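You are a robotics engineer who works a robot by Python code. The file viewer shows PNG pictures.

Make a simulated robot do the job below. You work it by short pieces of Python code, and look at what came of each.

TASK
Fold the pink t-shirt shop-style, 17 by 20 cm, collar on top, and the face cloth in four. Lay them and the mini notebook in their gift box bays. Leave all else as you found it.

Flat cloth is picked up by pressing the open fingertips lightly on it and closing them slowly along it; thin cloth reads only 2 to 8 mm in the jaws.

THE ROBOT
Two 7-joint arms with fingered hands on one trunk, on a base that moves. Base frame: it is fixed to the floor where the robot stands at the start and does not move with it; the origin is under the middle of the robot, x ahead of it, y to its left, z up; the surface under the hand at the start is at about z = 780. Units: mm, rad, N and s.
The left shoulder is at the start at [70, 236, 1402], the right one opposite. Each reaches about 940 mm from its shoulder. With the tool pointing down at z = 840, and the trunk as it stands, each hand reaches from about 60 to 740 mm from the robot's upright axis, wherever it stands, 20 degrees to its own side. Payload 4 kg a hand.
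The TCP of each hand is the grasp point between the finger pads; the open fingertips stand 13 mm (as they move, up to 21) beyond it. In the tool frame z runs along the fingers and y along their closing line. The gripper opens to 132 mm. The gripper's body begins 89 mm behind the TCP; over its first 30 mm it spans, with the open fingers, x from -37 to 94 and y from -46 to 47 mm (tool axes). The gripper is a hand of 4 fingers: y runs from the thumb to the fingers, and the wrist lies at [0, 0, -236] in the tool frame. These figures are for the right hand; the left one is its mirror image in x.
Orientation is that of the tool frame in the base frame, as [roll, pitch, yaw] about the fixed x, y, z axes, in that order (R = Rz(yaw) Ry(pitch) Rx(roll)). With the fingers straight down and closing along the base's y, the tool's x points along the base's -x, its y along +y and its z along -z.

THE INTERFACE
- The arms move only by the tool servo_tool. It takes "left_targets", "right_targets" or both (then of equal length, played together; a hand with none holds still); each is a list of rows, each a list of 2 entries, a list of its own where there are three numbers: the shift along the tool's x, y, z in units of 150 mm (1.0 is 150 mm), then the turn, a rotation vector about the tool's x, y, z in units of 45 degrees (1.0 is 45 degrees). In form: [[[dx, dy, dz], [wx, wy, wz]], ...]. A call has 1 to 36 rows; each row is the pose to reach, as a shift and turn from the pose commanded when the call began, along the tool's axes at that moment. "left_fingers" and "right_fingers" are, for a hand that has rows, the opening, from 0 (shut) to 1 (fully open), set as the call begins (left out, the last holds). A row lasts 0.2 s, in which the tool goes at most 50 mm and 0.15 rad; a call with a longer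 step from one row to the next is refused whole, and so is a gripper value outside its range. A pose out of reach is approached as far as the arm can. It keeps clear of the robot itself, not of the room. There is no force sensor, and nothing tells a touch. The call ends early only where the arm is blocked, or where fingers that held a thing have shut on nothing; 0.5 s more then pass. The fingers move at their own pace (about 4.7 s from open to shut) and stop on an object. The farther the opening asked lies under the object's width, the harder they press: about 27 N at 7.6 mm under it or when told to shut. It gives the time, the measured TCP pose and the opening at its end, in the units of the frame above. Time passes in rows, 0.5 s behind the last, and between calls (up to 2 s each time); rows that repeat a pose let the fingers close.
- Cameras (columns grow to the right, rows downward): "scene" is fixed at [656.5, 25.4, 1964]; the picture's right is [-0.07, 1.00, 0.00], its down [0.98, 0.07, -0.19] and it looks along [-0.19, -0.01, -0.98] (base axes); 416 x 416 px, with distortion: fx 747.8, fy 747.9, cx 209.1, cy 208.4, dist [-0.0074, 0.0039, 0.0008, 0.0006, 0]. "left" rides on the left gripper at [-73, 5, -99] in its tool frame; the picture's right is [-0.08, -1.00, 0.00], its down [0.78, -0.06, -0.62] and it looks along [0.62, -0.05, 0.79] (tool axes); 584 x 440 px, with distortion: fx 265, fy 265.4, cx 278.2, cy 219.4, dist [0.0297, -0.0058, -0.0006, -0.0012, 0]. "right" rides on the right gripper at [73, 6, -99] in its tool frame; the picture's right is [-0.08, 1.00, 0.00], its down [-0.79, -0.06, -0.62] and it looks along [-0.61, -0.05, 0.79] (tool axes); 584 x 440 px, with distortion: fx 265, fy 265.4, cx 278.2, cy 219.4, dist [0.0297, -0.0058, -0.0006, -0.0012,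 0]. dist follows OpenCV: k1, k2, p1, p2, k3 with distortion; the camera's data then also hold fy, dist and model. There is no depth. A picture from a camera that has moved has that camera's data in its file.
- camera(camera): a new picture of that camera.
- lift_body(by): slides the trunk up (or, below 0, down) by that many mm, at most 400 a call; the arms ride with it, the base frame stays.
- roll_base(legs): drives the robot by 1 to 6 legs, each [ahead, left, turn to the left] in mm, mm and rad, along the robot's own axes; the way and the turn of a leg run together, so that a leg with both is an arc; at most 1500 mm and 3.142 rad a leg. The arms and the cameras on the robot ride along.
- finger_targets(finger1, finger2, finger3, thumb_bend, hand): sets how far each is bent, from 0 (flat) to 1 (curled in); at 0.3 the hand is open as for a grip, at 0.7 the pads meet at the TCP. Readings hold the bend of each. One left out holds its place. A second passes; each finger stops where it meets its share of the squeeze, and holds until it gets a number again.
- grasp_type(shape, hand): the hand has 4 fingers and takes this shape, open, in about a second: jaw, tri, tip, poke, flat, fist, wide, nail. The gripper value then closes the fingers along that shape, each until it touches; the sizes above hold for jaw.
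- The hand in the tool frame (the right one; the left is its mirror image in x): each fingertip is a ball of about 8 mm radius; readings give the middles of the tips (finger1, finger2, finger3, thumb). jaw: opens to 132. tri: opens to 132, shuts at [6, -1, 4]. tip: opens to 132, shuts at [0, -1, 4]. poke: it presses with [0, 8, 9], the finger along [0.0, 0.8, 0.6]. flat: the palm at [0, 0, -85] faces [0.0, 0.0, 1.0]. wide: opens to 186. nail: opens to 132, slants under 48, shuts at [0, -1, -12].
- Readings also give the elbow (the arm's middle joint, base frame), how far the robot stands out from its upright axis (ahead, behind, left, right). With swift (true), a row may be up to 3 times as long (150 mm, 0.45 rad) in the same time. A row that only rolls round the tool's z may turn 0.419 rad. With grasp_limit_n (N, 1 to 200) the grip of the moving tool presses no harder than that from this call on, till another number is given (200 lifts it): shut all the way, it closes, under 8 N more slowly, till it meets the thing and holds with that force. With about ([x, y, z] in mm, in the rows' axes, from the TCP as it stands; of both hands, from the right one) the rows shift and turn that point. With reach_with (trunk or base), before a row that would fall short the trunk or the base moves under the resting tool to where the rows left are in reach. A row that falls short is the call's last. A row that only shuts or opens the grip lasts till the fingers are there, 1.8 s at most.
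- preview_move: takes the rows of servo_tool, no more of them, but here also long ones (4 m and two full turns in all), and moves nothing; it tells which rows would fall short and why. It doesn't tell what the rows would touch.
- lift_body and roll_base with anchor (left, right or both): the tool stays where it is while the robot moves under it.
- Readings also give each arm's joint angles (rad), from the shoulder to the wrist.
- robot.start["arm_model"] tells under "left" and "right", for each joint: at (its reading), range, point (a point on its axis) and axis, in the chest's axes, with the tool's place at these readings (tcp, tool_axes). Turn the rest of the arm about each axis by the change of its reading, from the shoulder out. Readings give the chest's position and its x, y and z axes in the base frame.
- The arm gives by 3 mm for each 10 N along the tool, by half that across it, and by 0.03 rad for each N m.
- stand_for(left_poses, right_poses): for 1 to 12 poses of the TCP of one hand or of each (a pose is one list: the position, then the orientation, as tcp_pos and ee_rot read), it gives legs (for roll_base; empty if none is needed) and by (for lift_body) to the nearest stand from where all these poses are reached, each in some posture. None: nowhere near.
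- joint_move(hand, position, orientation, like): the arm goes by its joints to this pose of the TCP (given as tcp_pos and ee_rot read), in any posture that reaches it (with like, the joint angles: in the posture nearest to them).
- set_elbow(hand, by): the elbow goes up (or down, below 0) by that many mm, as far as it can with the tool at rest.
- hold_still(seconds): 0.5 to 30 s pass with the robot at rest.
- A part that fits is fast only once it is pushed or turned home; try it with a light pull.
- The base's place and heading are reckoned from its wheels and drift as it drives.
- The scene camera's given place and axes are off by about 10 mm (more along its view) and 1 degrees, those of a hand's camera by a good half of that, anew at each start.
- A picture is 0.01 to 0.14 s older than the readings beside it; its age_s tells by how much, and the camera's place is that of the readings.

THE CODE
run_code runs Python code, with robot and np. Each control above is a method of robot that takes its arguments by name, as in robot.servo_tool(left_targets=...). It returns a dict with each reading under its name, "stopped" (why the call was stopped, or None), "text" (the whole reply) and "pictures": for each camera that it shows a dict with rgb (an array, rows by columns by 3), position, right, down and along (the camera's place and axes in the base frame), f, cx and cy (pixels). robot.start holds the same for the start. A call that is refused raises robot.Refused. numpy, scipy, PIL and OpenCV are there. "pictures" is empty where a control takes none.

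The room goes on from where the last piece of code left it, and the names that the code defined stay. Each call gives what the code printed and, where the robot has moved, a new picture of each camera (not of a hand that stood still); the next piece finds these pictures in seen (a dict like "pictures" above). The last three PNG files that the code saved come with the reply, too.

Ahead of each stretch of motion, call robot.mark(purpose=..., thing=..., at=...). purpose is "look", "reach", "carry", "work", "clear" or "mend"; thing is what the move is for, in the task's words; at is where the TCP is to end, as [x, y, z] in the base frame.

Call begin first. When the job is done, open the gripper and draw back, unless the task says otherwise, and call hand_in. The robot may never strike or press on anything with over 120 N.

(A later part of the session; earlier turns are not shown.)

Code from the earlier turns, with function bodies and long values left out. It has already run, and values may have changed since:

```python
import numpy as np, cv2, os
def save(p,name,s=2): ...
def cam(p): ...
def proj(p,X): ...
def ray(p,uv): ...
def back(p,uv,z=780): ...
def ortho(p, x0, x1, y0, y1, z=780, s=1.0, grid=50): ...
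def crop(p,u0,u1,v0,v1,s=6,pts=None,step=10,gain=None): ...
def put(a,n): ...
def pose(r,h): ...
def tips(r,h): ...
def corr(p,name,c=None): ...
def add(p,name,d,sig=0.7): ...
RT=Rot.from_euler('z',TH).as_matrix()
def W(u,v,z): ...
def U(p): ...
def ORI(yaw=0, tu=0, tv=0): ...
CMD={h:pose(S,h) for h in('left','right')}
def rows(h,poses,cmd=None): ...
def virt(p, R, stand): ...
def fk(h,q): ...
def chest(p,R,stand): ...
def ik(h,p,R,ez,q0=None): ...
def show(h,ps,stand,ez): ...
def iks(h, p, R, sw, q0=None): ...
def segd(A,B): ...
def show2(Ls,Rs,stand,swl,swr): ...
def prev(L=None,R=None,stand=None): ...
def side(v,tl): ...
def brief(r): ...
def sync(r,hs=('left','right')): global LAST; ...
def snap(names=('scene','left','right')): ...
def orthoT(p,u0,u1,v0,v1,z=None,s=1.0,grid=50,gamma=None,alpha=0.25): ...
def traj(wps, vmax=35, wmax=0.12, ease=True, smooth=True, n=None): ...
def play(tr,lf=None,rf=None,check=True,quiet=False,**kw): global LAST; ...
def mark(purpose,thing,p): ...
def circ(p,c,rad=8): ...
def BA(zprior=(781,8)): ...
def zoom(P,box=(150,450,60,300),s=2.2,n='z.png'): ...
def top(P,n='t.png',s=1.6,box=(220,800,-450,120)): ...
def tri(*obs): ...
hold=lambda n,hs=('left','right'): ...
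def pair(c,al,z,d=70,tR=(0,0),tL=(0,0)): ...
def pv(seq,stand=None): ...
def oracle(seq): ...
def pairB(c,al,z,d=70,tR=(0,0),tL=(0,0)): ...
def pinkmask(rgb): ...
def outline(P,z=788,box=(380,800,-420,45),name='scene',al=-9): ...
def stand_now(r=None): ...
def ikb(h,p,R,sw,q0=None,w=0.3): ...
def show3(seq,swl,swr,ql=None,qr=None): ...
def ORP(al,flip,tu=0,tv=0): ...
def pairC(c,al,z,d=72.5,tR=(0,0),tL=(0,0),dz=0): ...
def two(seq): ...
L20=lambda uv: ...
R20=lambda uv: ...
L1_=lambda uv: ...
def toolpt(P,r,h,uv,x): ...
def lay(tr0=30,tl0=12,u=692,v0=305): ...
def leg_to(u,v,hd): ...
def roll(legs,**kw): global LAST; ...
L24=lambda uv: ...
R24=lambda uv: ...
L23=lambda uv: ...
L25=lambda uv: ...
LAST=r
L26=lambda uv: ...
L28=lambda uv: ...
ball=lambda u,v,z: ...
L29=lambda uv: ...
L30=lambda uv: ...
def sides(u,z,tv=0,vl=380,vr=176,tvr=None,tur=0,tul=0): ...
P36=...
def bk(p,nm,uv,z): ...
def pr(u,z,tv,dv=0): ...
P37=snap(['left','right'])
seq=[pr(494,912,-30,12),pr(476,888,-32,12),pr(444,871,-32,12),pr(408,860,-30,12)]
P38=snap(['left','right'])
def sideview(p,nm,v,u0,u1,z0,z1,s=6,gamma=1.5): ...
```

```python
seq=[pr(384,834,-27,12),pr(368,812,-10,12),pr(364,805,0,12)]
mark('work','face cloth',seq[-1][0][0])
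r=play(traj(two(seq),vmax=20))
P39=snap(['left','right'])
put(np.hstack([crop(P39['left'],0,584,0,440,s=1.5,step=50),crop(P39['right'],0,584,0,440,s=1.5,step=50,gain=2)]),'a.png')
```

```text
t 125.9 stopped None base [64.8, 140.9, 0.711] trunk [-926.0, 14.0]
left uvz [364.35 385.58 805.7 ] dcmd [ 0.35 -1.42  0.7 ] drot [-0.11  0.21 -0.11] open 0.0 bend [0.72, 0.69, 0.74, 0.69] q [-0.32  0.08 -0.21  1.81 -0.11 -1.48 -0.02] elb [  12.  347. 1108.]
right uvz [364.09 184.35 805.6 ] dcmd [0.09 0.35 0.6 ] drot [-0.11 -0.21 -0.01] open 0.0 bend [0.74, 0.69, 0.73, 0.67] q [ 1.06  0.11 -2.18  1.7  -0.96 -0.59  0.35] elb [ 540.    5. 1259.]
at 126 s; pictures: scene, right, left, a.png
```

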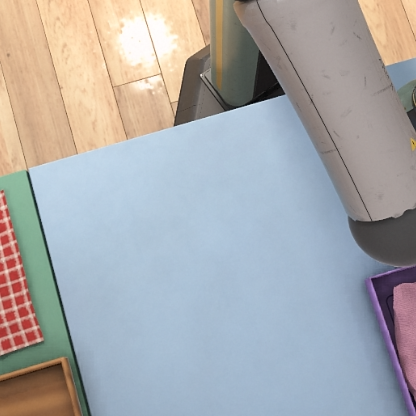

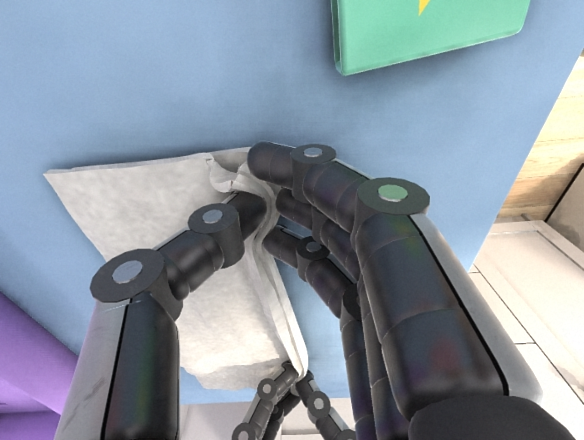

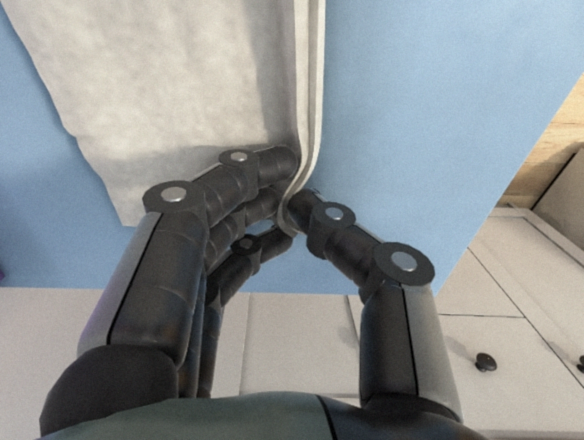

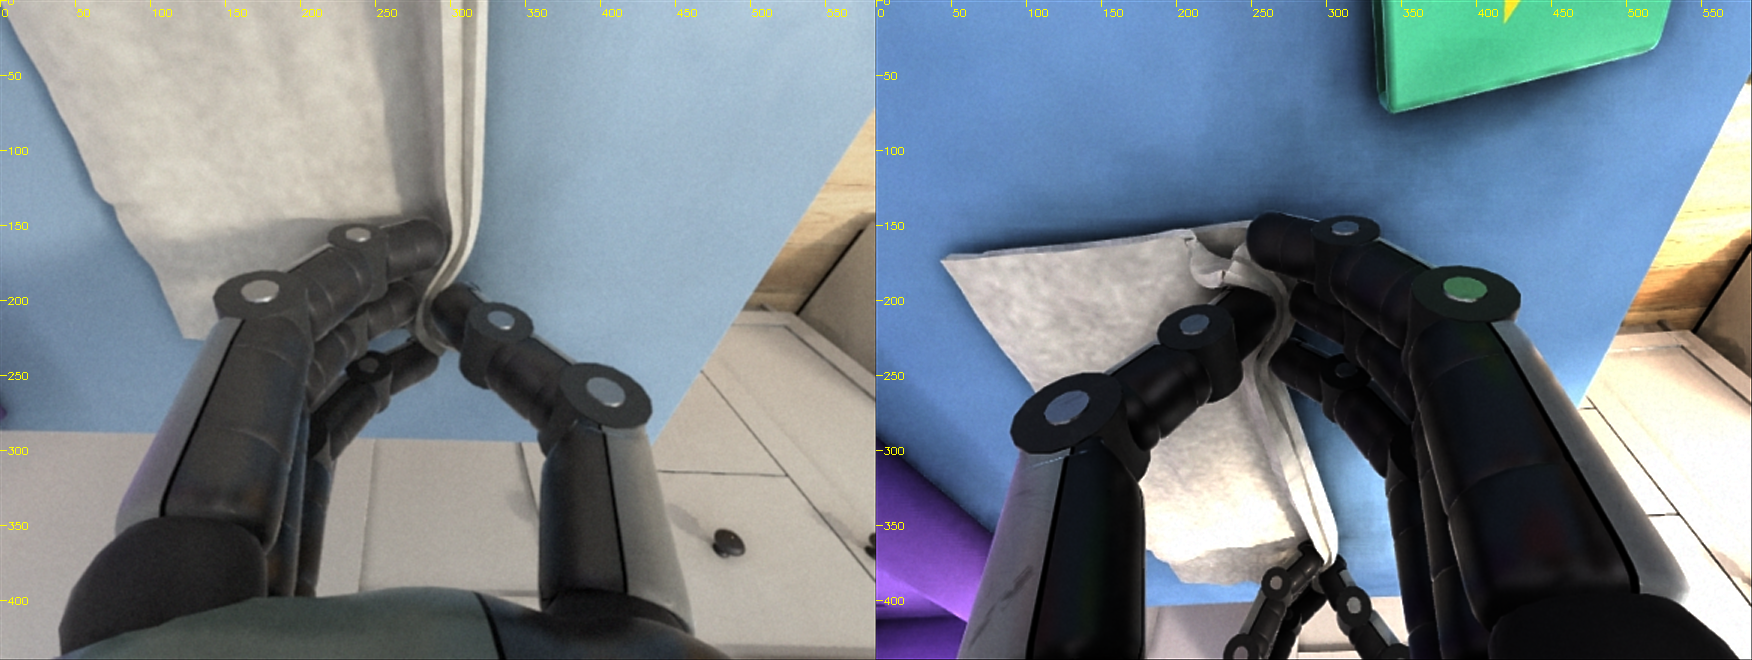

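```python
print([bk(P39['right'],'right',uv,785) for uv in [(43,173),(68,168)]],bk(P39['left'],'left',(122,226),786))
mark('clear','face cloth',pr(326,850,0,12)[0][0])
tr=traj(two([pr(326,805,0,12)]),n=9)
r=play(tr,lf=0.36,rf=0.36)
r=play(traj(two([pr(326,850,0,12)]),vmax=18))
P40=snap(['left','right'])
put(np.hstack([crop(P40['left'],0,584,0,440,s=1.5,step=50),crop(P40['right'],0,584,0,440,s=1.5,step=50,gain=2)]),'a.png')
```

```text
[array([475.6, 167.5, 785. ]), array([462.2, 165.7, 785. ])] [458.1 418.3 786. ]
t 128.2 stopped None base [64.8, 140.9, 0.711] trunk [-926.0, 14.0]
left uvz [326.76 386.33 804.9 ] dcmd [ 0.76 -0.67 -0.1 ] drot [ 0.    0.32 -0.16] open 47.4 bend [0.56, 0.56, 0.56, 0.56] q [-0.42  0.1  -0.19  1.88 -0.12 -1.45 -0.03] elb [ -22.  342. 1118.]
right uvz [326.78 183.29 805.2 ] dcmd [ 0.78 -0.71  0.2 ] drot [-0.17 -0.21 -0.01] open 47.4 bend [0.56, 0.56, 0.55, 0.56] q [ 1.    0.07 -2.18  1.71 -1.01 -0.65  0.43] elb [ 525.   15. 1244.]
t 129.7 stopped None base [64.8, 140.9, 0.711] trunk [-926.0, 14.0]
left uvz [325.84 386.46 850.3 ] dcmd [-0.16 -0.54  0.3 ] drot [-0.11  0.32 -0.16] open 47.4 bend [0.56, 0.56, 0.56, 0.56] q [-0.45  0.08 -0.16  2.02 -0.13 -1.57 -0.05] elb [ -29.  333. 1121.]
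right uvz [326.68 183.86 850.1 ] dcmd [ 0.68 -0.14  0.1 ] drot [-0.23 -0.21 -0.13] open 47.4 bend [0.56, 0.56, 0.55, 0.56] q [ 1.06  0.08 -2.12  1.85 -1.15 -0.65  0.56] elb [ 537.   17. 1262.]
at 130 s; pictures: scene, right, left, a.png
```

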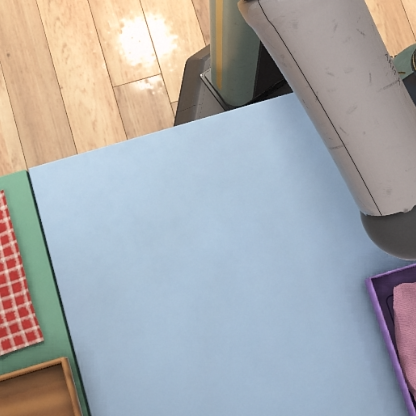

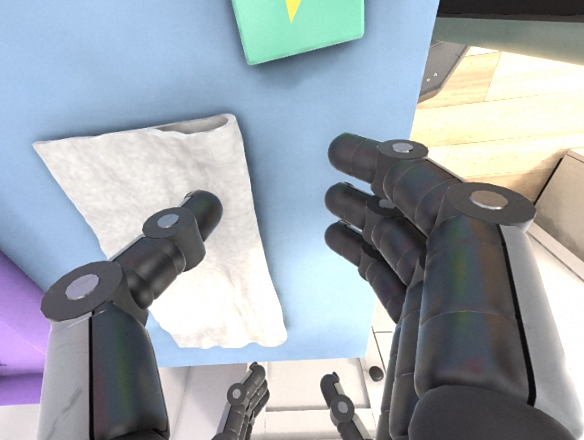

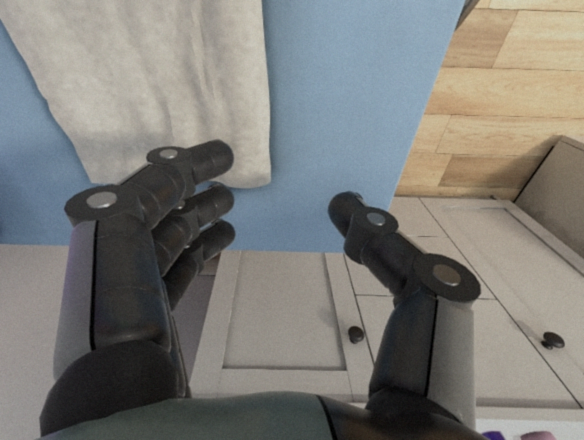

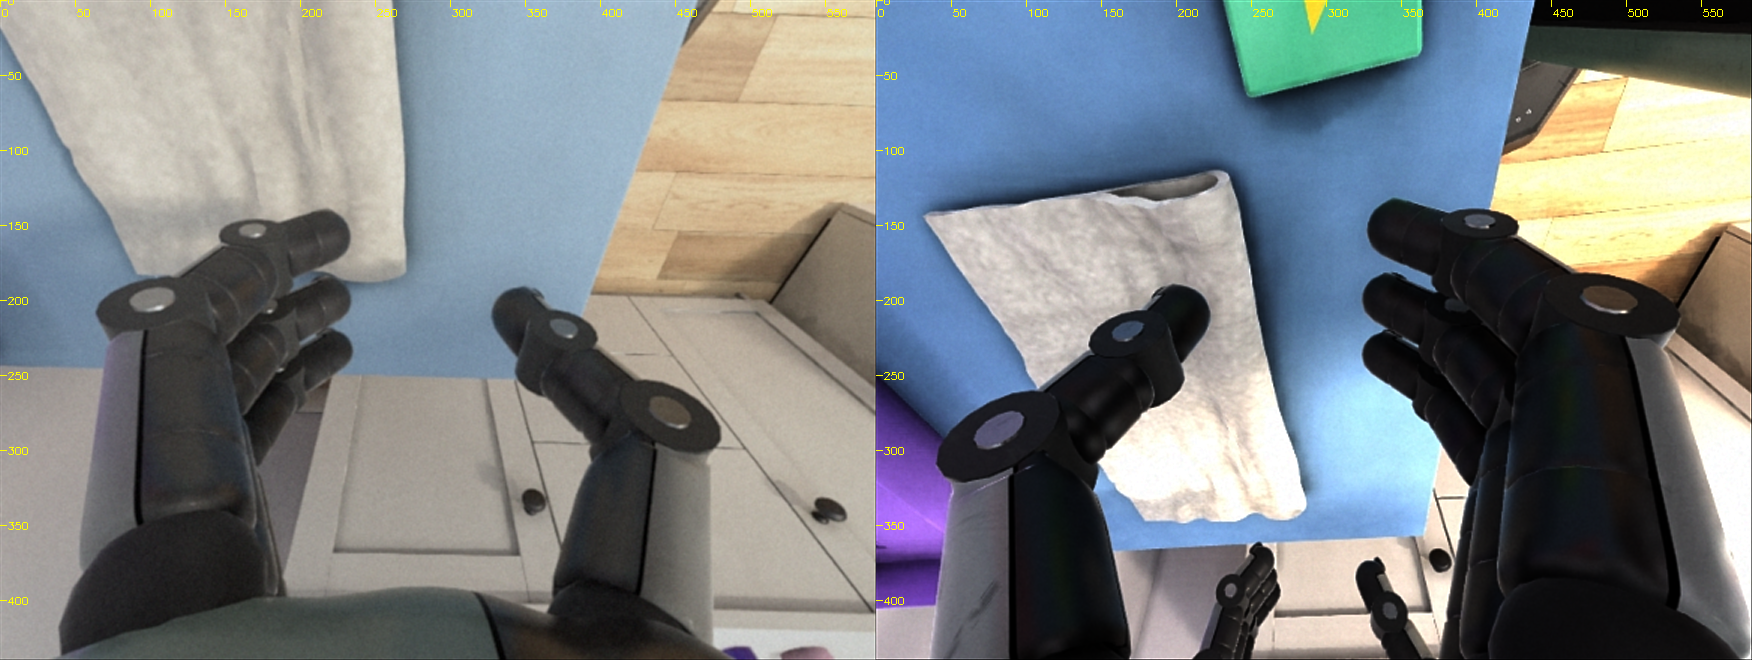

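```python
a=orthoT(corr(P40['right'],'right'),250,520,50,460,z=787,s=2.5,gamma=2)
b=orthoT(corr(P40['left'],'left'),250,520,50,460,z=787,s=2.5)
put(a,'a.png'); put(b,'b.png')
put(crop(P40['right'],20,260,100,170,s=5,step=10,gain=1.5),'c.png')
```

```text
at 130 s; pictures: a.png, b.png, c.png
```

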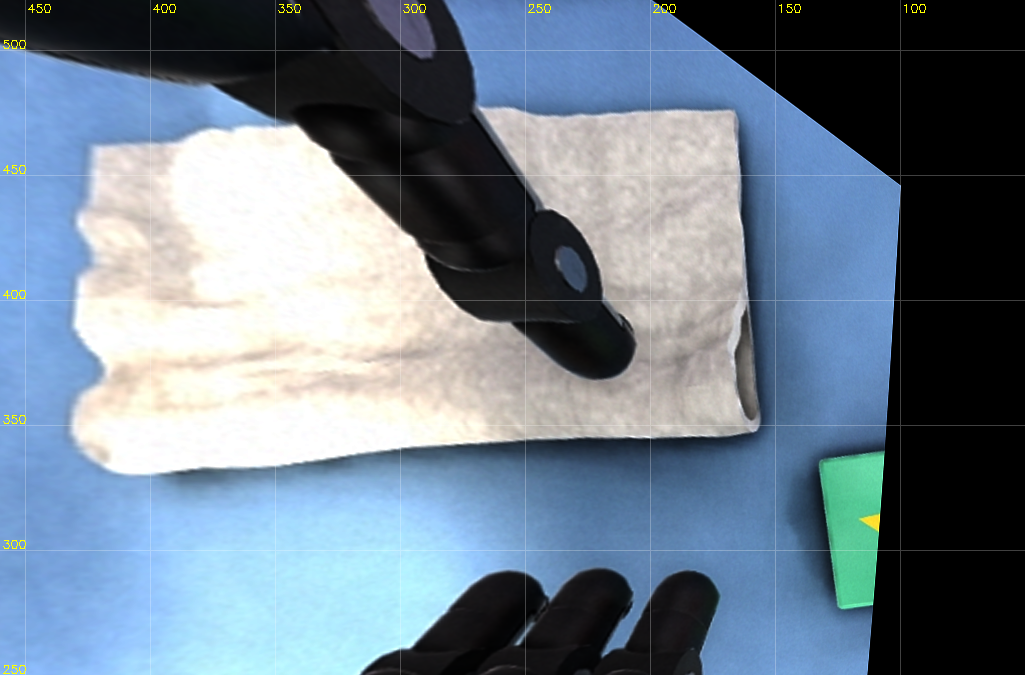

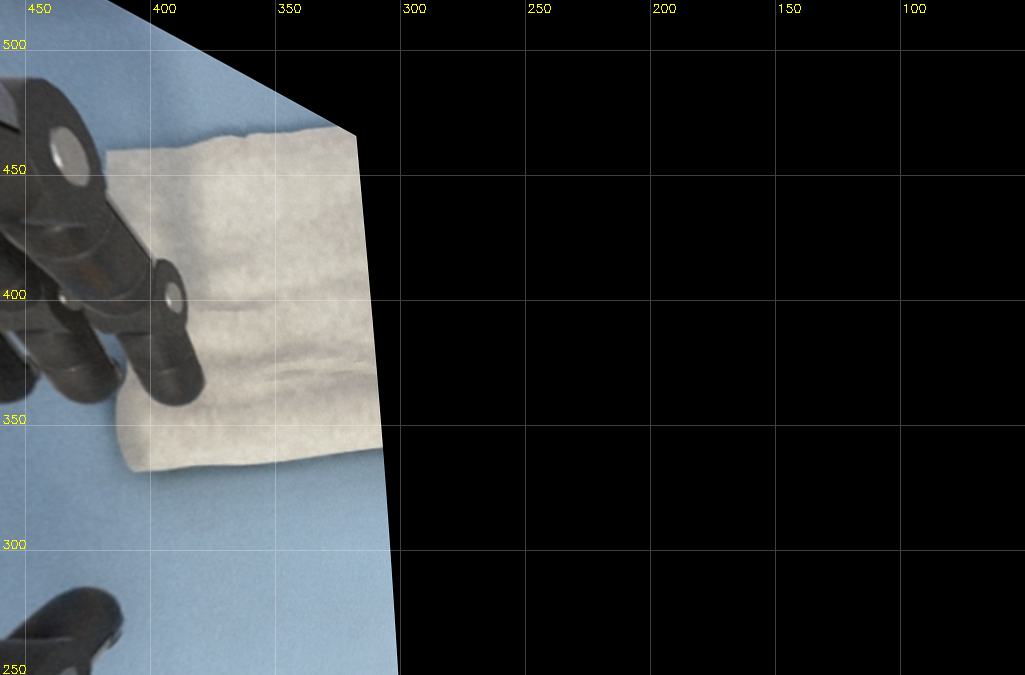

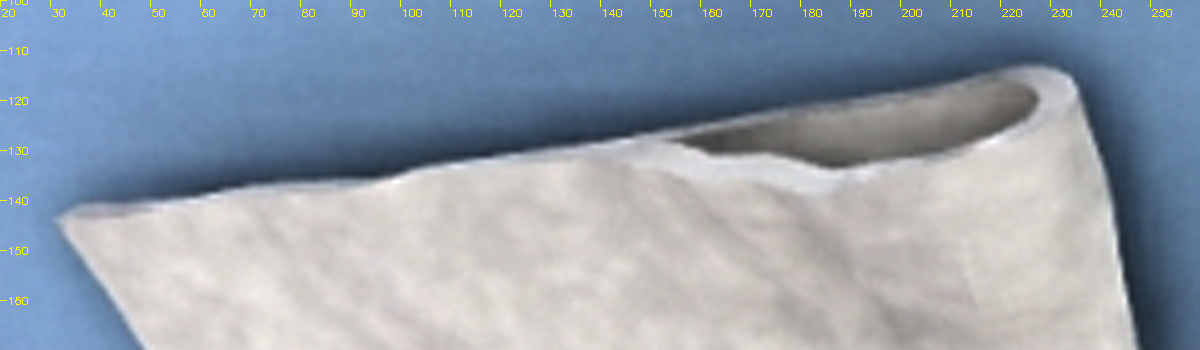

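```python
put(np.hstack([crop(P39['right'],320,545,0,100,s=4,step=10,gain=1.5)]),'a.png')
put(np.hstack([crop(P40['right'],220,380,0,80,s=5,step=10,gain=1.5)]),'b.png')
put(orthoT(corr(P37['left'],'left'),540,860,250,520,z=782.5,s=2.5),'c.png')
Y=-176.5
def Lp(u,v,z,tu=0,tv=0,y=Y): return (W(u,v,z),ORI(y,tu,tv))
for dz in (0,-80):
  st=None if dz==0 else (109.85,109.5,20.34,dz)
  for ry in (8,188):
    Rh=(W(303,100,860),ORI(ry)); Rg=(W(303,100,797),ORI(ry)); Ru=(W(380,70,900),ORI(ry))
    seq=[(Lp(390,310,860),Rh),(Lp(404,298,800),Rg),(Lp(450,340,945),Ru),(Lp(646,432,955,28,0,-180),Ru),(Lp(646,420,890,28,0,-180),Ru),(Lp(646,370,835,25,0,-180),Ru),(Lp(646,352,808,0,0,-180),Ru),(Lp(646,335,880,0,0,-180),Ru)]
    print(dz,ry,oracle([(a,b,st) for a,b in seq]))
```

```text
0 8 (0, [])
0 188 (0, [])
-80 8 (105.0, ['left hand would fall short: row 3, 4, 8 (row 3: joint 6 at its end (1 is at the shoulder); short by 45.0 mm and 0.0 rad; another p'])
-80 188 (105.0, ['left hand would fall short: row 3, 4, 8 (row 3: joint 6 at its end (1 is at the shoulder); short by 45.0 mm and 0.0 rad; another p'])
at 130 s; pictures: scene, a.png, b.png, c.png
```

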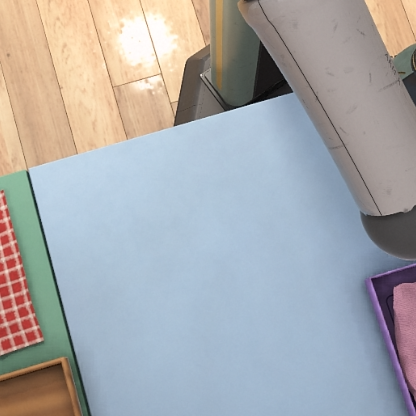

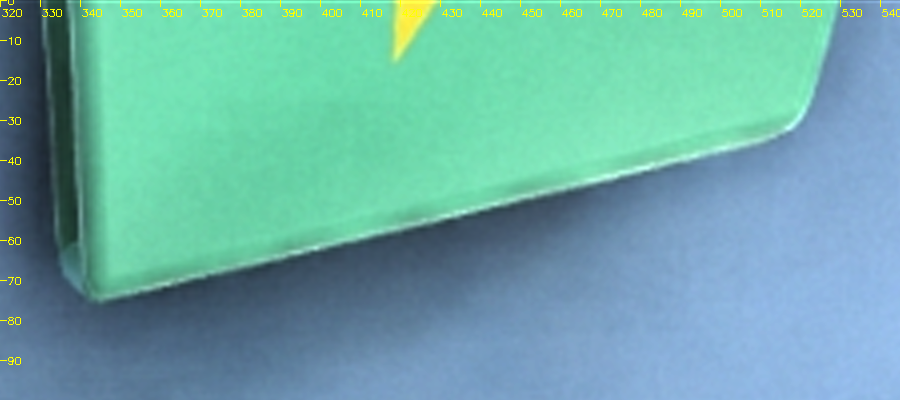

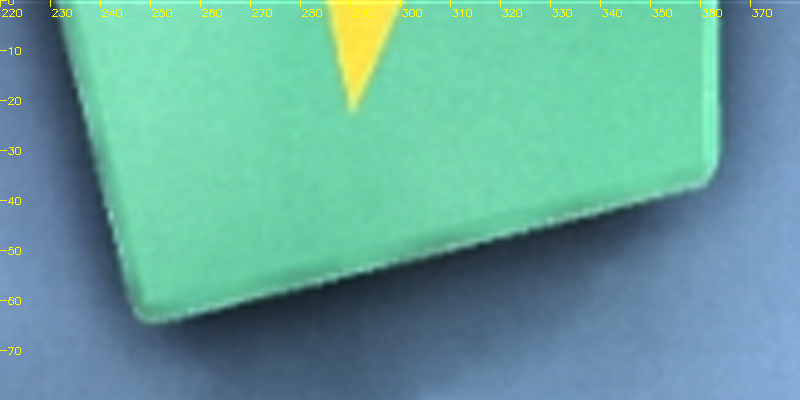

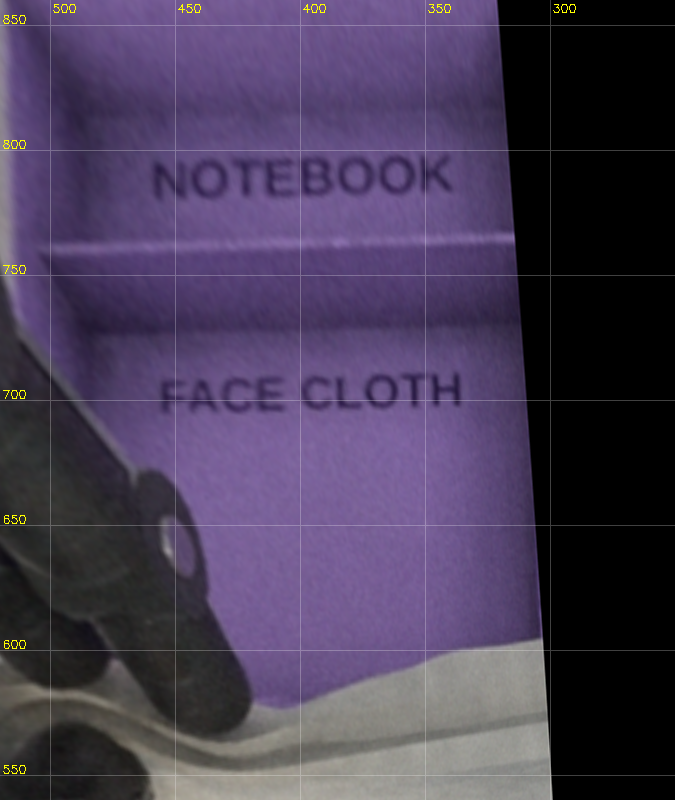

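```python
seq=[(Lp(365,345,868,0,0,-133),(W(318,140,872),ORI(50))),(Lp(403,298,850,-1.5),(W(304,99,862),ORI(8.5)))]
mark('reach','face cloth',seq[-1][0][0])
r=play(traj(two(seq),vmax=30,wmax=0.14),lf=0.36,rf=0.68)
P41=snap(['left','right','scene'])
put(orthoT(corr(P41['left'],'left'),300,520,120,460,z=787,s=2.5),'a.png')
put(orthoT(corr(P41['right'],'right'),240,380,20,180,z=797,s=5,grid=10,gamma=1.5),'b.png')
```

```text
t 132.7 stopped None base [64.8, 140.9, 0.711] trunk [-926.0, 14.0]
left uvz [404.16 296.95 850.  ] dcmd [ 1.16 -1.05  0.  ] drot [ 0.08  0.14 -0.06] open 47.4 bend [0.56, 0.56, 0.56, 0.56] q [-0.21  0.   -0.3   1.81 -0.68 -1.63 -0.9 ] elb [  58.  332. 1101.]
right uvz [304.61  98.71 861.5 ] dcmd [ 0.61 -0.29 -0.5 ] drot [-0.05  0.11 -0.1 ] open 87.1 bend [0.43, 0.43, 0.43, 0.45] q [ 0.93  0.32 -2.06  2.07 -1.25 -0.87  1.97] elb [ 533.  -72. 1231.]
at 133 s; pictures: scene, right, left, a.png, b.png
```

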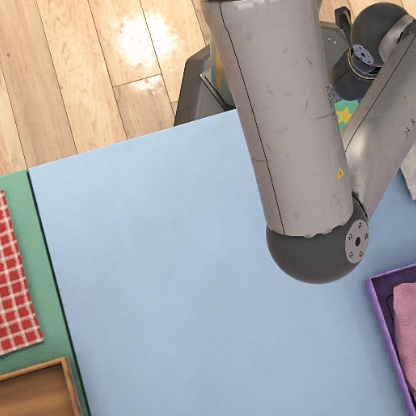

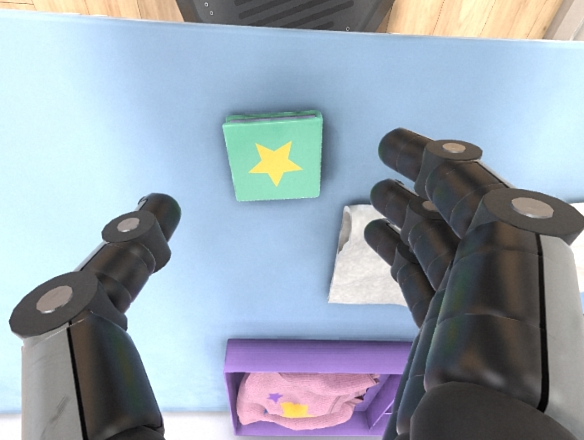

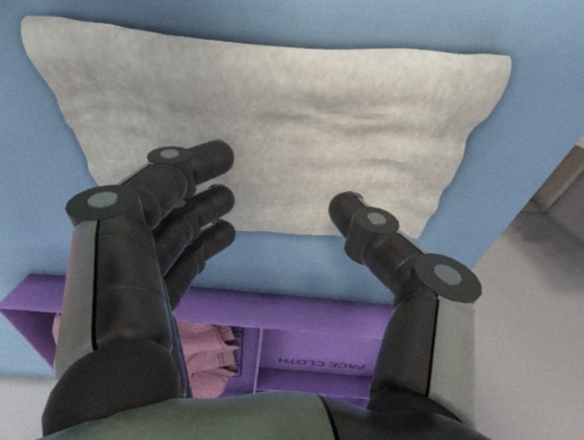

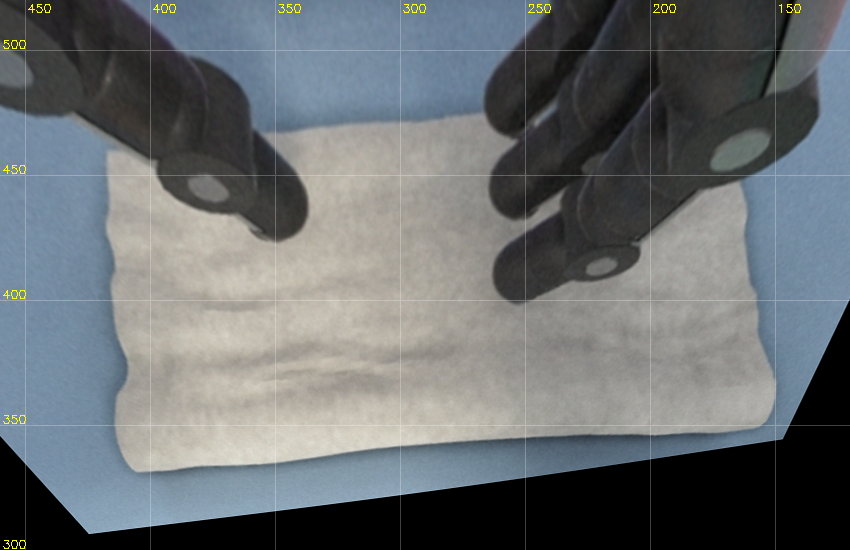

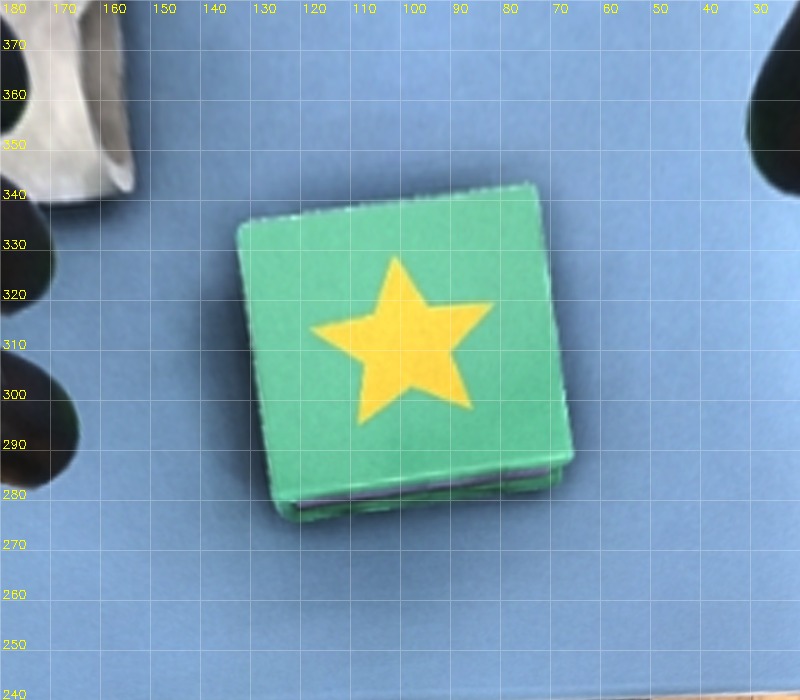

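```python
print(LAST['left_fingertips'],LAST['right_fingertips'])
seq=[(Lp(403,299,812,-1.5),(W(310.5,99.3,822),ORI(7.7))),(Lp(403,299,797.5,-1.5),(W(310.5,99.3,797),ORI(7.7)))]
mark('reach','face cloth',seq[-1][0][0])
r=play(traj(two(seq),vmax=14),rf=0.6)
for h in ('left','right'): print(h,np.round([U(t) for t in tips(r,h)],1).tolist())
P42=snap(['left','right'])
```

```text
[[-22.8, 32.4, 5.5], [0.2, 31.7, 5.0], [23.5, 31.9, 5.0], [-0.4, -33.3, 3.6]] [[23.2, 51.9, 4.8], [-0.1, 51.2, 6.1], [-23.8, 52.1, 5.7], [0.2, -53.5, 3.7]]
t 134.4 stopped None base [64.8, 140.9, 0.711] trunk [-926.0, 14.0]
left uvz [403.98 298.19 799.5 ] dcmd [ 0.98 -0.81  2.  ] drot [ 0.2   0.04 -0.01] open 47.7 bend [0.56, 0.56, 0.56, 0.55] q [-0.14  0.11 -0.42  1.66 -0.62 -1.46 -0.82] elb [  67.  371. 1100.]
right uvz [311.06  98.55 796.9 ] dcmd [ 0.56 -0.75 -0.1 ] drot [-0.06  0.28 -0.11] open 79.4 bend [0.46, 0.46, 0.46, 0.47] q [ 0.86  0.34 -2.13  1.87 -0.94 -0.86  1.66] elb [ 521.  -87. 1216.]
left [[383.2, 264.3, 794.8], [405.0, 267.5, 795.2], [428.8, 268.5, 795.2], [402.1, 332.4, 795.7]]
right [[282.0, 143.5, 792.0], [304.8, 145.9, 791.7], [326.7, 149.6, 792.0], [317.6, 51.2, 793.4]]
at 134 s; pictures: scene, right, left
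```

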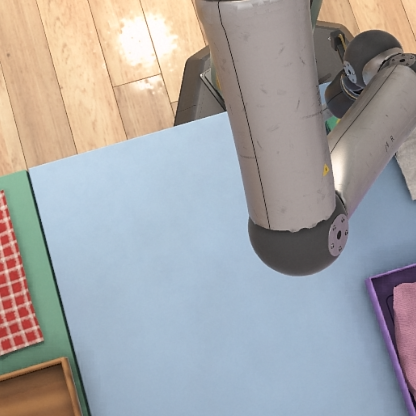

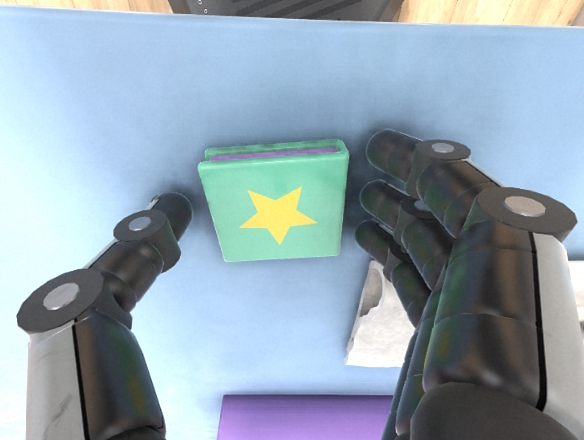

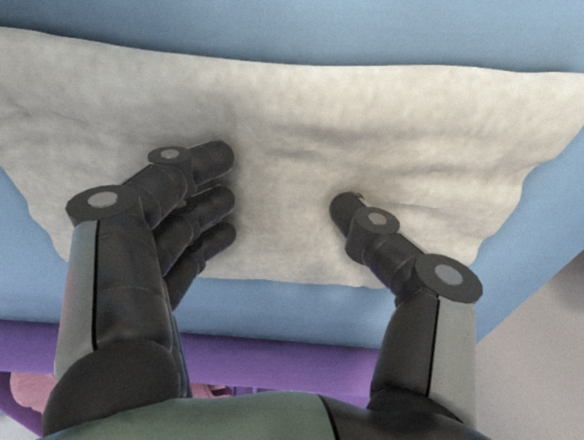

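```python
mark('work','face cloth',CMD['left'][0])
tr={'left':[CMD['left']]*3,'right':[(W(310.5,99.3,795.8),ORI(7.7))]*3}
r=play(tr,lf=0.012,rf=0.35,grasp_limit_n=10)
print(r['left_fingertips'],r['right_fingertips'])
P43=snap(['left','right'])
put(crop(P43['left'],0,584,0,440,s=2,step=50),'a.png')
```

```text
t 135.5 stopped None base [64.9, 140.9, 0.711] trunk [-926.0, 14.0]
left uvz [404.43 297.7  799.9 ] dcmd [ 1.43 -1.3   2.4 ] drot [ 0.2   0.04 -0.01] open 29.8 bend [0.62, 0.61, 0.62, 0.6] q [-0.14  0.11 -0.42  1.66 -0.62 -1.46 -0.82] elb [  67.  371. 1100.]
right uvz [310.79  98.97 795.5 ] dcmd [ 0.29 -0.33 -0.3 ] drot [-0.06  0.28 -0.11] open 57.0 bend [0.53, 0.53, 0.53, 0.53] q [ 0.86  0.34 -2.13  1.86 -0.94 -0.86  1.66] elb [ 520.  -87. 1215.]
[[-22.9, 21.1, 4.7], [-0.3, 22.7, 4.5], [23.1, 20.7, 4.8], [0.5, -25.1, 3.1]] [[23.3, 35.6, 5.5], [-0.5, 35.8, 5.2], [-23.5, 36.0, 5.1], [0.6, -39.4, 4.0]]
at 136 s; pictures: scene, right, left, a.png
```

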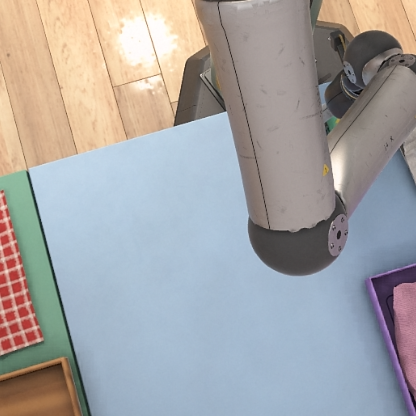

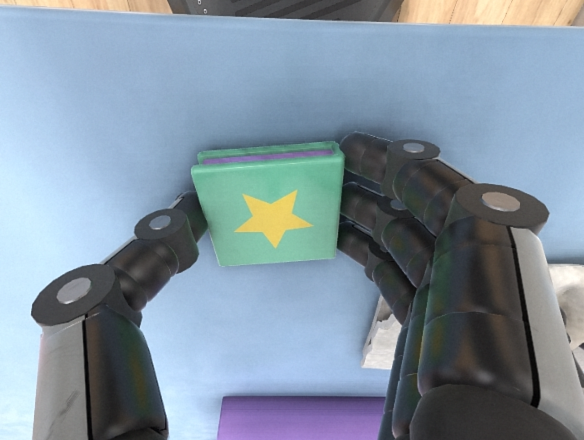

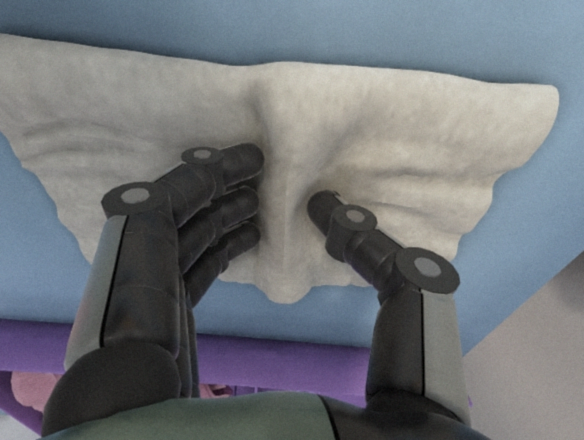

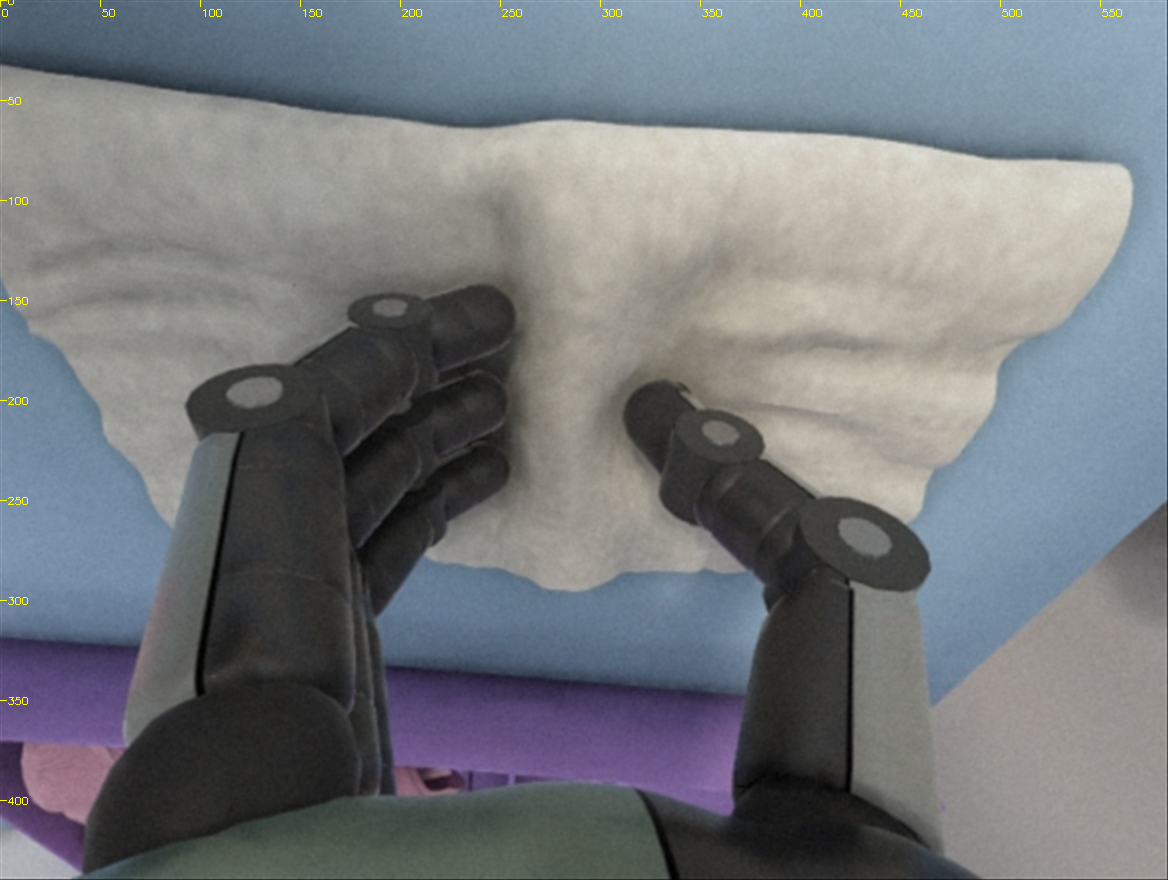

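```python
r=play(hold(3,('left',)))
print(r['left_fingertips'],r['right_fingertips'])
P43=snap(['left','right'])
put(crop(P43['left'],0,584,0,440,s=2,step=50),'a.png')
put(crop(P43['right'],130,430,100,320,s=4,step=20,gain=1.3),'b.png')
```

```text
t 137.7 stopped None base [64.8, 140.9, 0.711] trunk [-926.0, 14.0]
left uvz [404.62 296.77 800.2 ] dcmd [ 1.62 -2.23  2.7 ] drot [ 0.09 -0.09 -0.12] open 0.9 bend [0.72, 0.69, 0.72, 0.66] q [-0.14  0.11 -0.42  1.66 -0.62 -1.46 -0.82] elb [  66.  370. 1100.]
right uvz [310.85  98.85 795.5 ] dcmd [ 0.35 -0.45 -0.3 ] drot [-0.06  0.28 -0.11] open 55.5 bend [0.53, 0.53, 0.53, 0.53] q [ 0.86  0.34 -2.13  1.86 -0.94 -0.86  1.66] elb [ 520.  -87. 1215.]
[[-23.3, 1.0, 5.5], [0.2, 8.9, 6.6], [22.4, 2.2, 4.9], [0.6, -15.8, 4.8]] [[23.3, 35.6, 5.5], [-0.5, 35.8, 5.2], [-22.9, 35.3, 5.7], [0.0, -36.8, 3.1]]
at 138 s; pictures: scene, left, a.png, b.png
```

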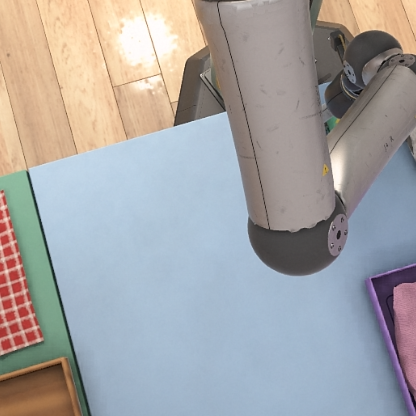

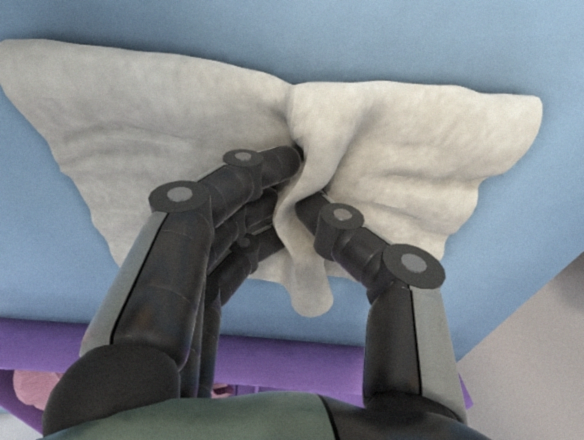

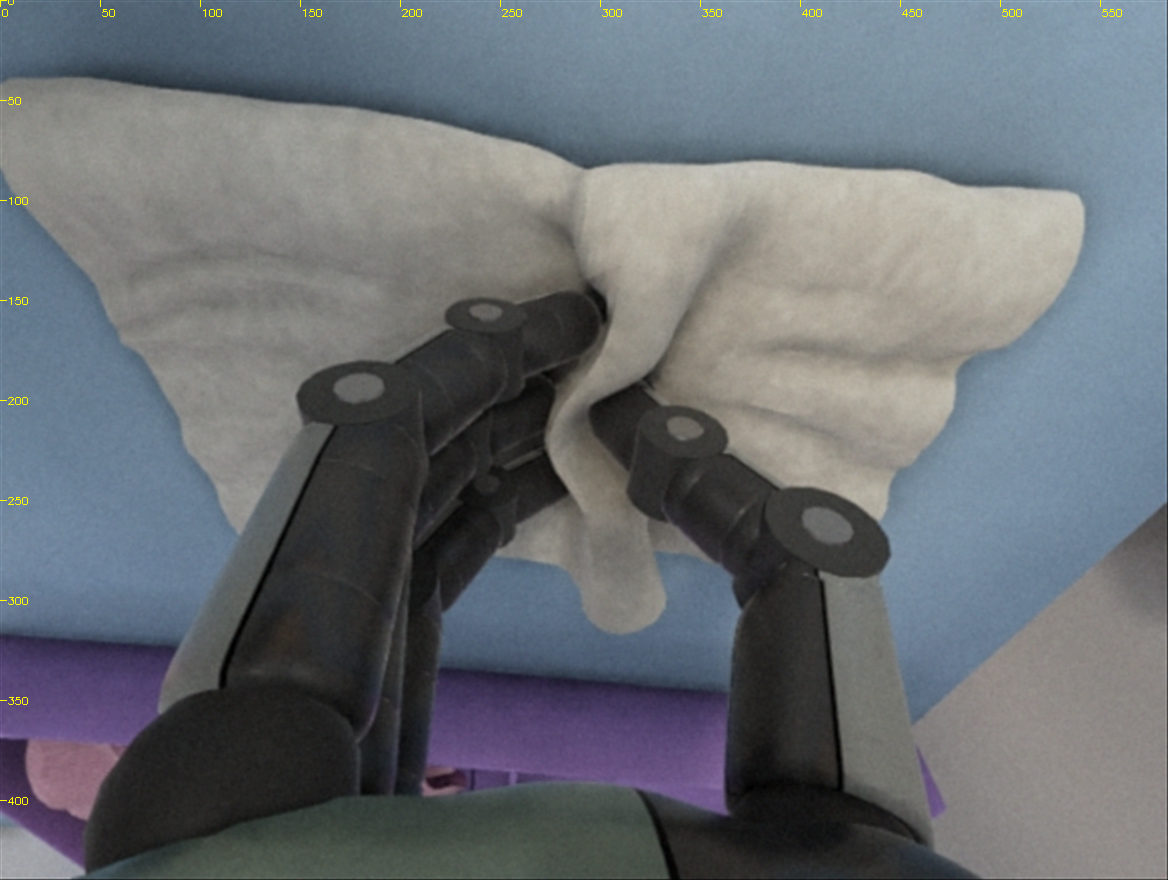

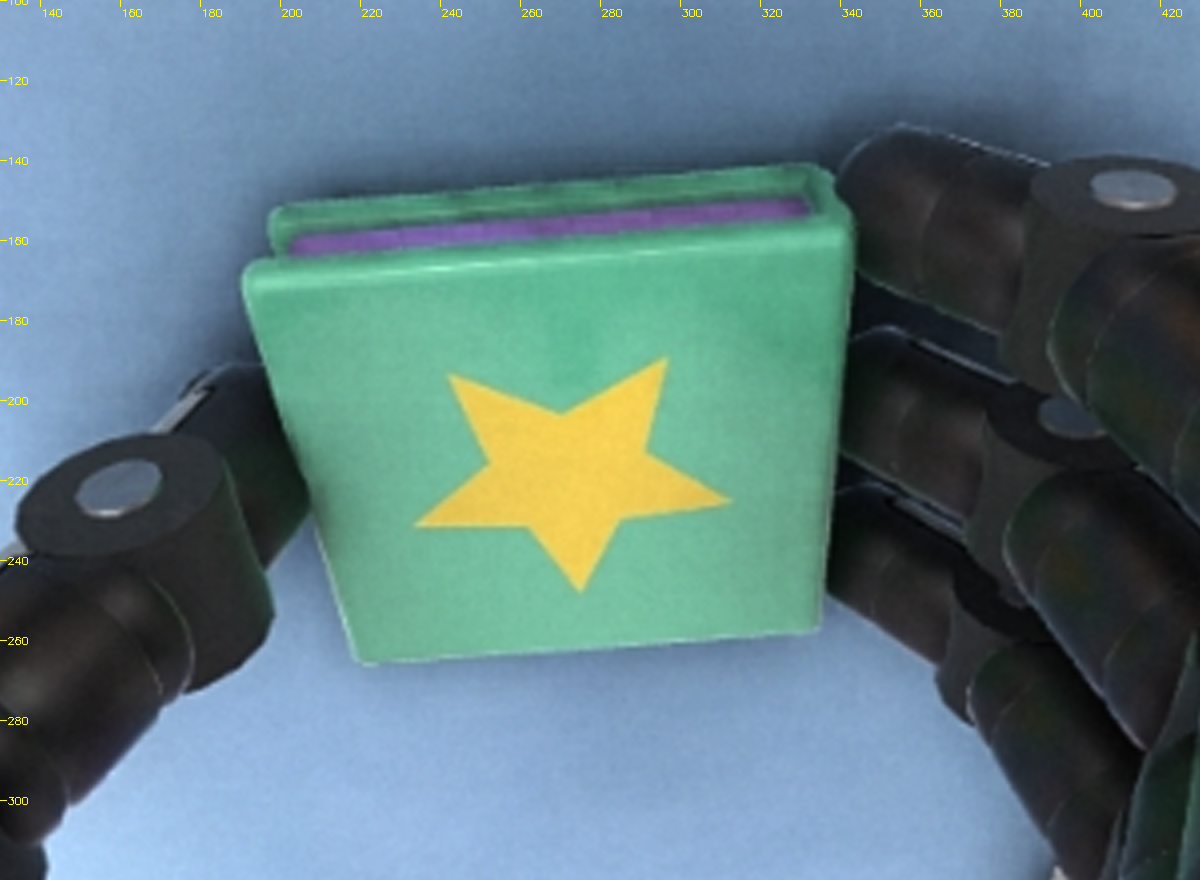

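```python
put(orthoT(corr(P43['left'],'left'),300,520,120,460,z=787,s=2.5,grid=20),'a.png')
seq=[(Lp(404,298,830,0),(W(311,99,822),ORI(7.7))),(Lp(425,305,905,0,0,-177),(W(345,100,870),ORI(7.7))),(Lp(475,335,950,5,0,-178),(W(385,105,895),ORI(7.7)))]
mark('carry','face cloth',seq[-1][0][0])
r=play(traj(two(seq),vmax=26))
print(r['left_fingertips'],r['right_fingertips'])
P44=snap(['left','right'])
put(crop(P44['left'],0,584,0,440,s=2,step=50),'b.png')
put(crop(P44['right'],0,584,0,440,s=2,step=50,gain=1.5),'c.png')
```

```text
t 140.2 stopped None base [64.8, 140.9, 0.711] trunk [-926.0, 14.0]
left uvz [475.47 333.8  949.8 ] dcmd [ 0.47 -1.2  -0.2 ] drot [ 0.19  0.18 -0.1 ] open 0.6 bend [0.73, 0.69, 0.73, 0.67] q [-0.02 -0.14 -0.24  1.87 -0.66 -1.96 -1.03] elb [ 137.  310. 1103.]
right uvz [386.39 103.72 894.9 ] dcmd [ 1.39 -1.28 -0.1 ] drot [-0.06  0.28 -0.11] open 55.5 bend [0.53, 0.53, 0.53, 0.53] q [ 1.08  0.46 -1.97  2.1  -1.24 -0.69  1.85] elb [ 566. -107. 1282.]
[[-23.2, 0.1, 5.4], [0.2, 8.9, 6.6], [22.5, -0.1, 4.5], [-0.6, -14.3, 4.0]] [[23.3, 35.6, 5.5], [-0.5, 35.8, 5.2], [-22.9, 35.3, 5.7], [0.0, -36.8, 3.1]]
at 140 s; pictures: scene, right, left, a.png, b.png, c.png
```

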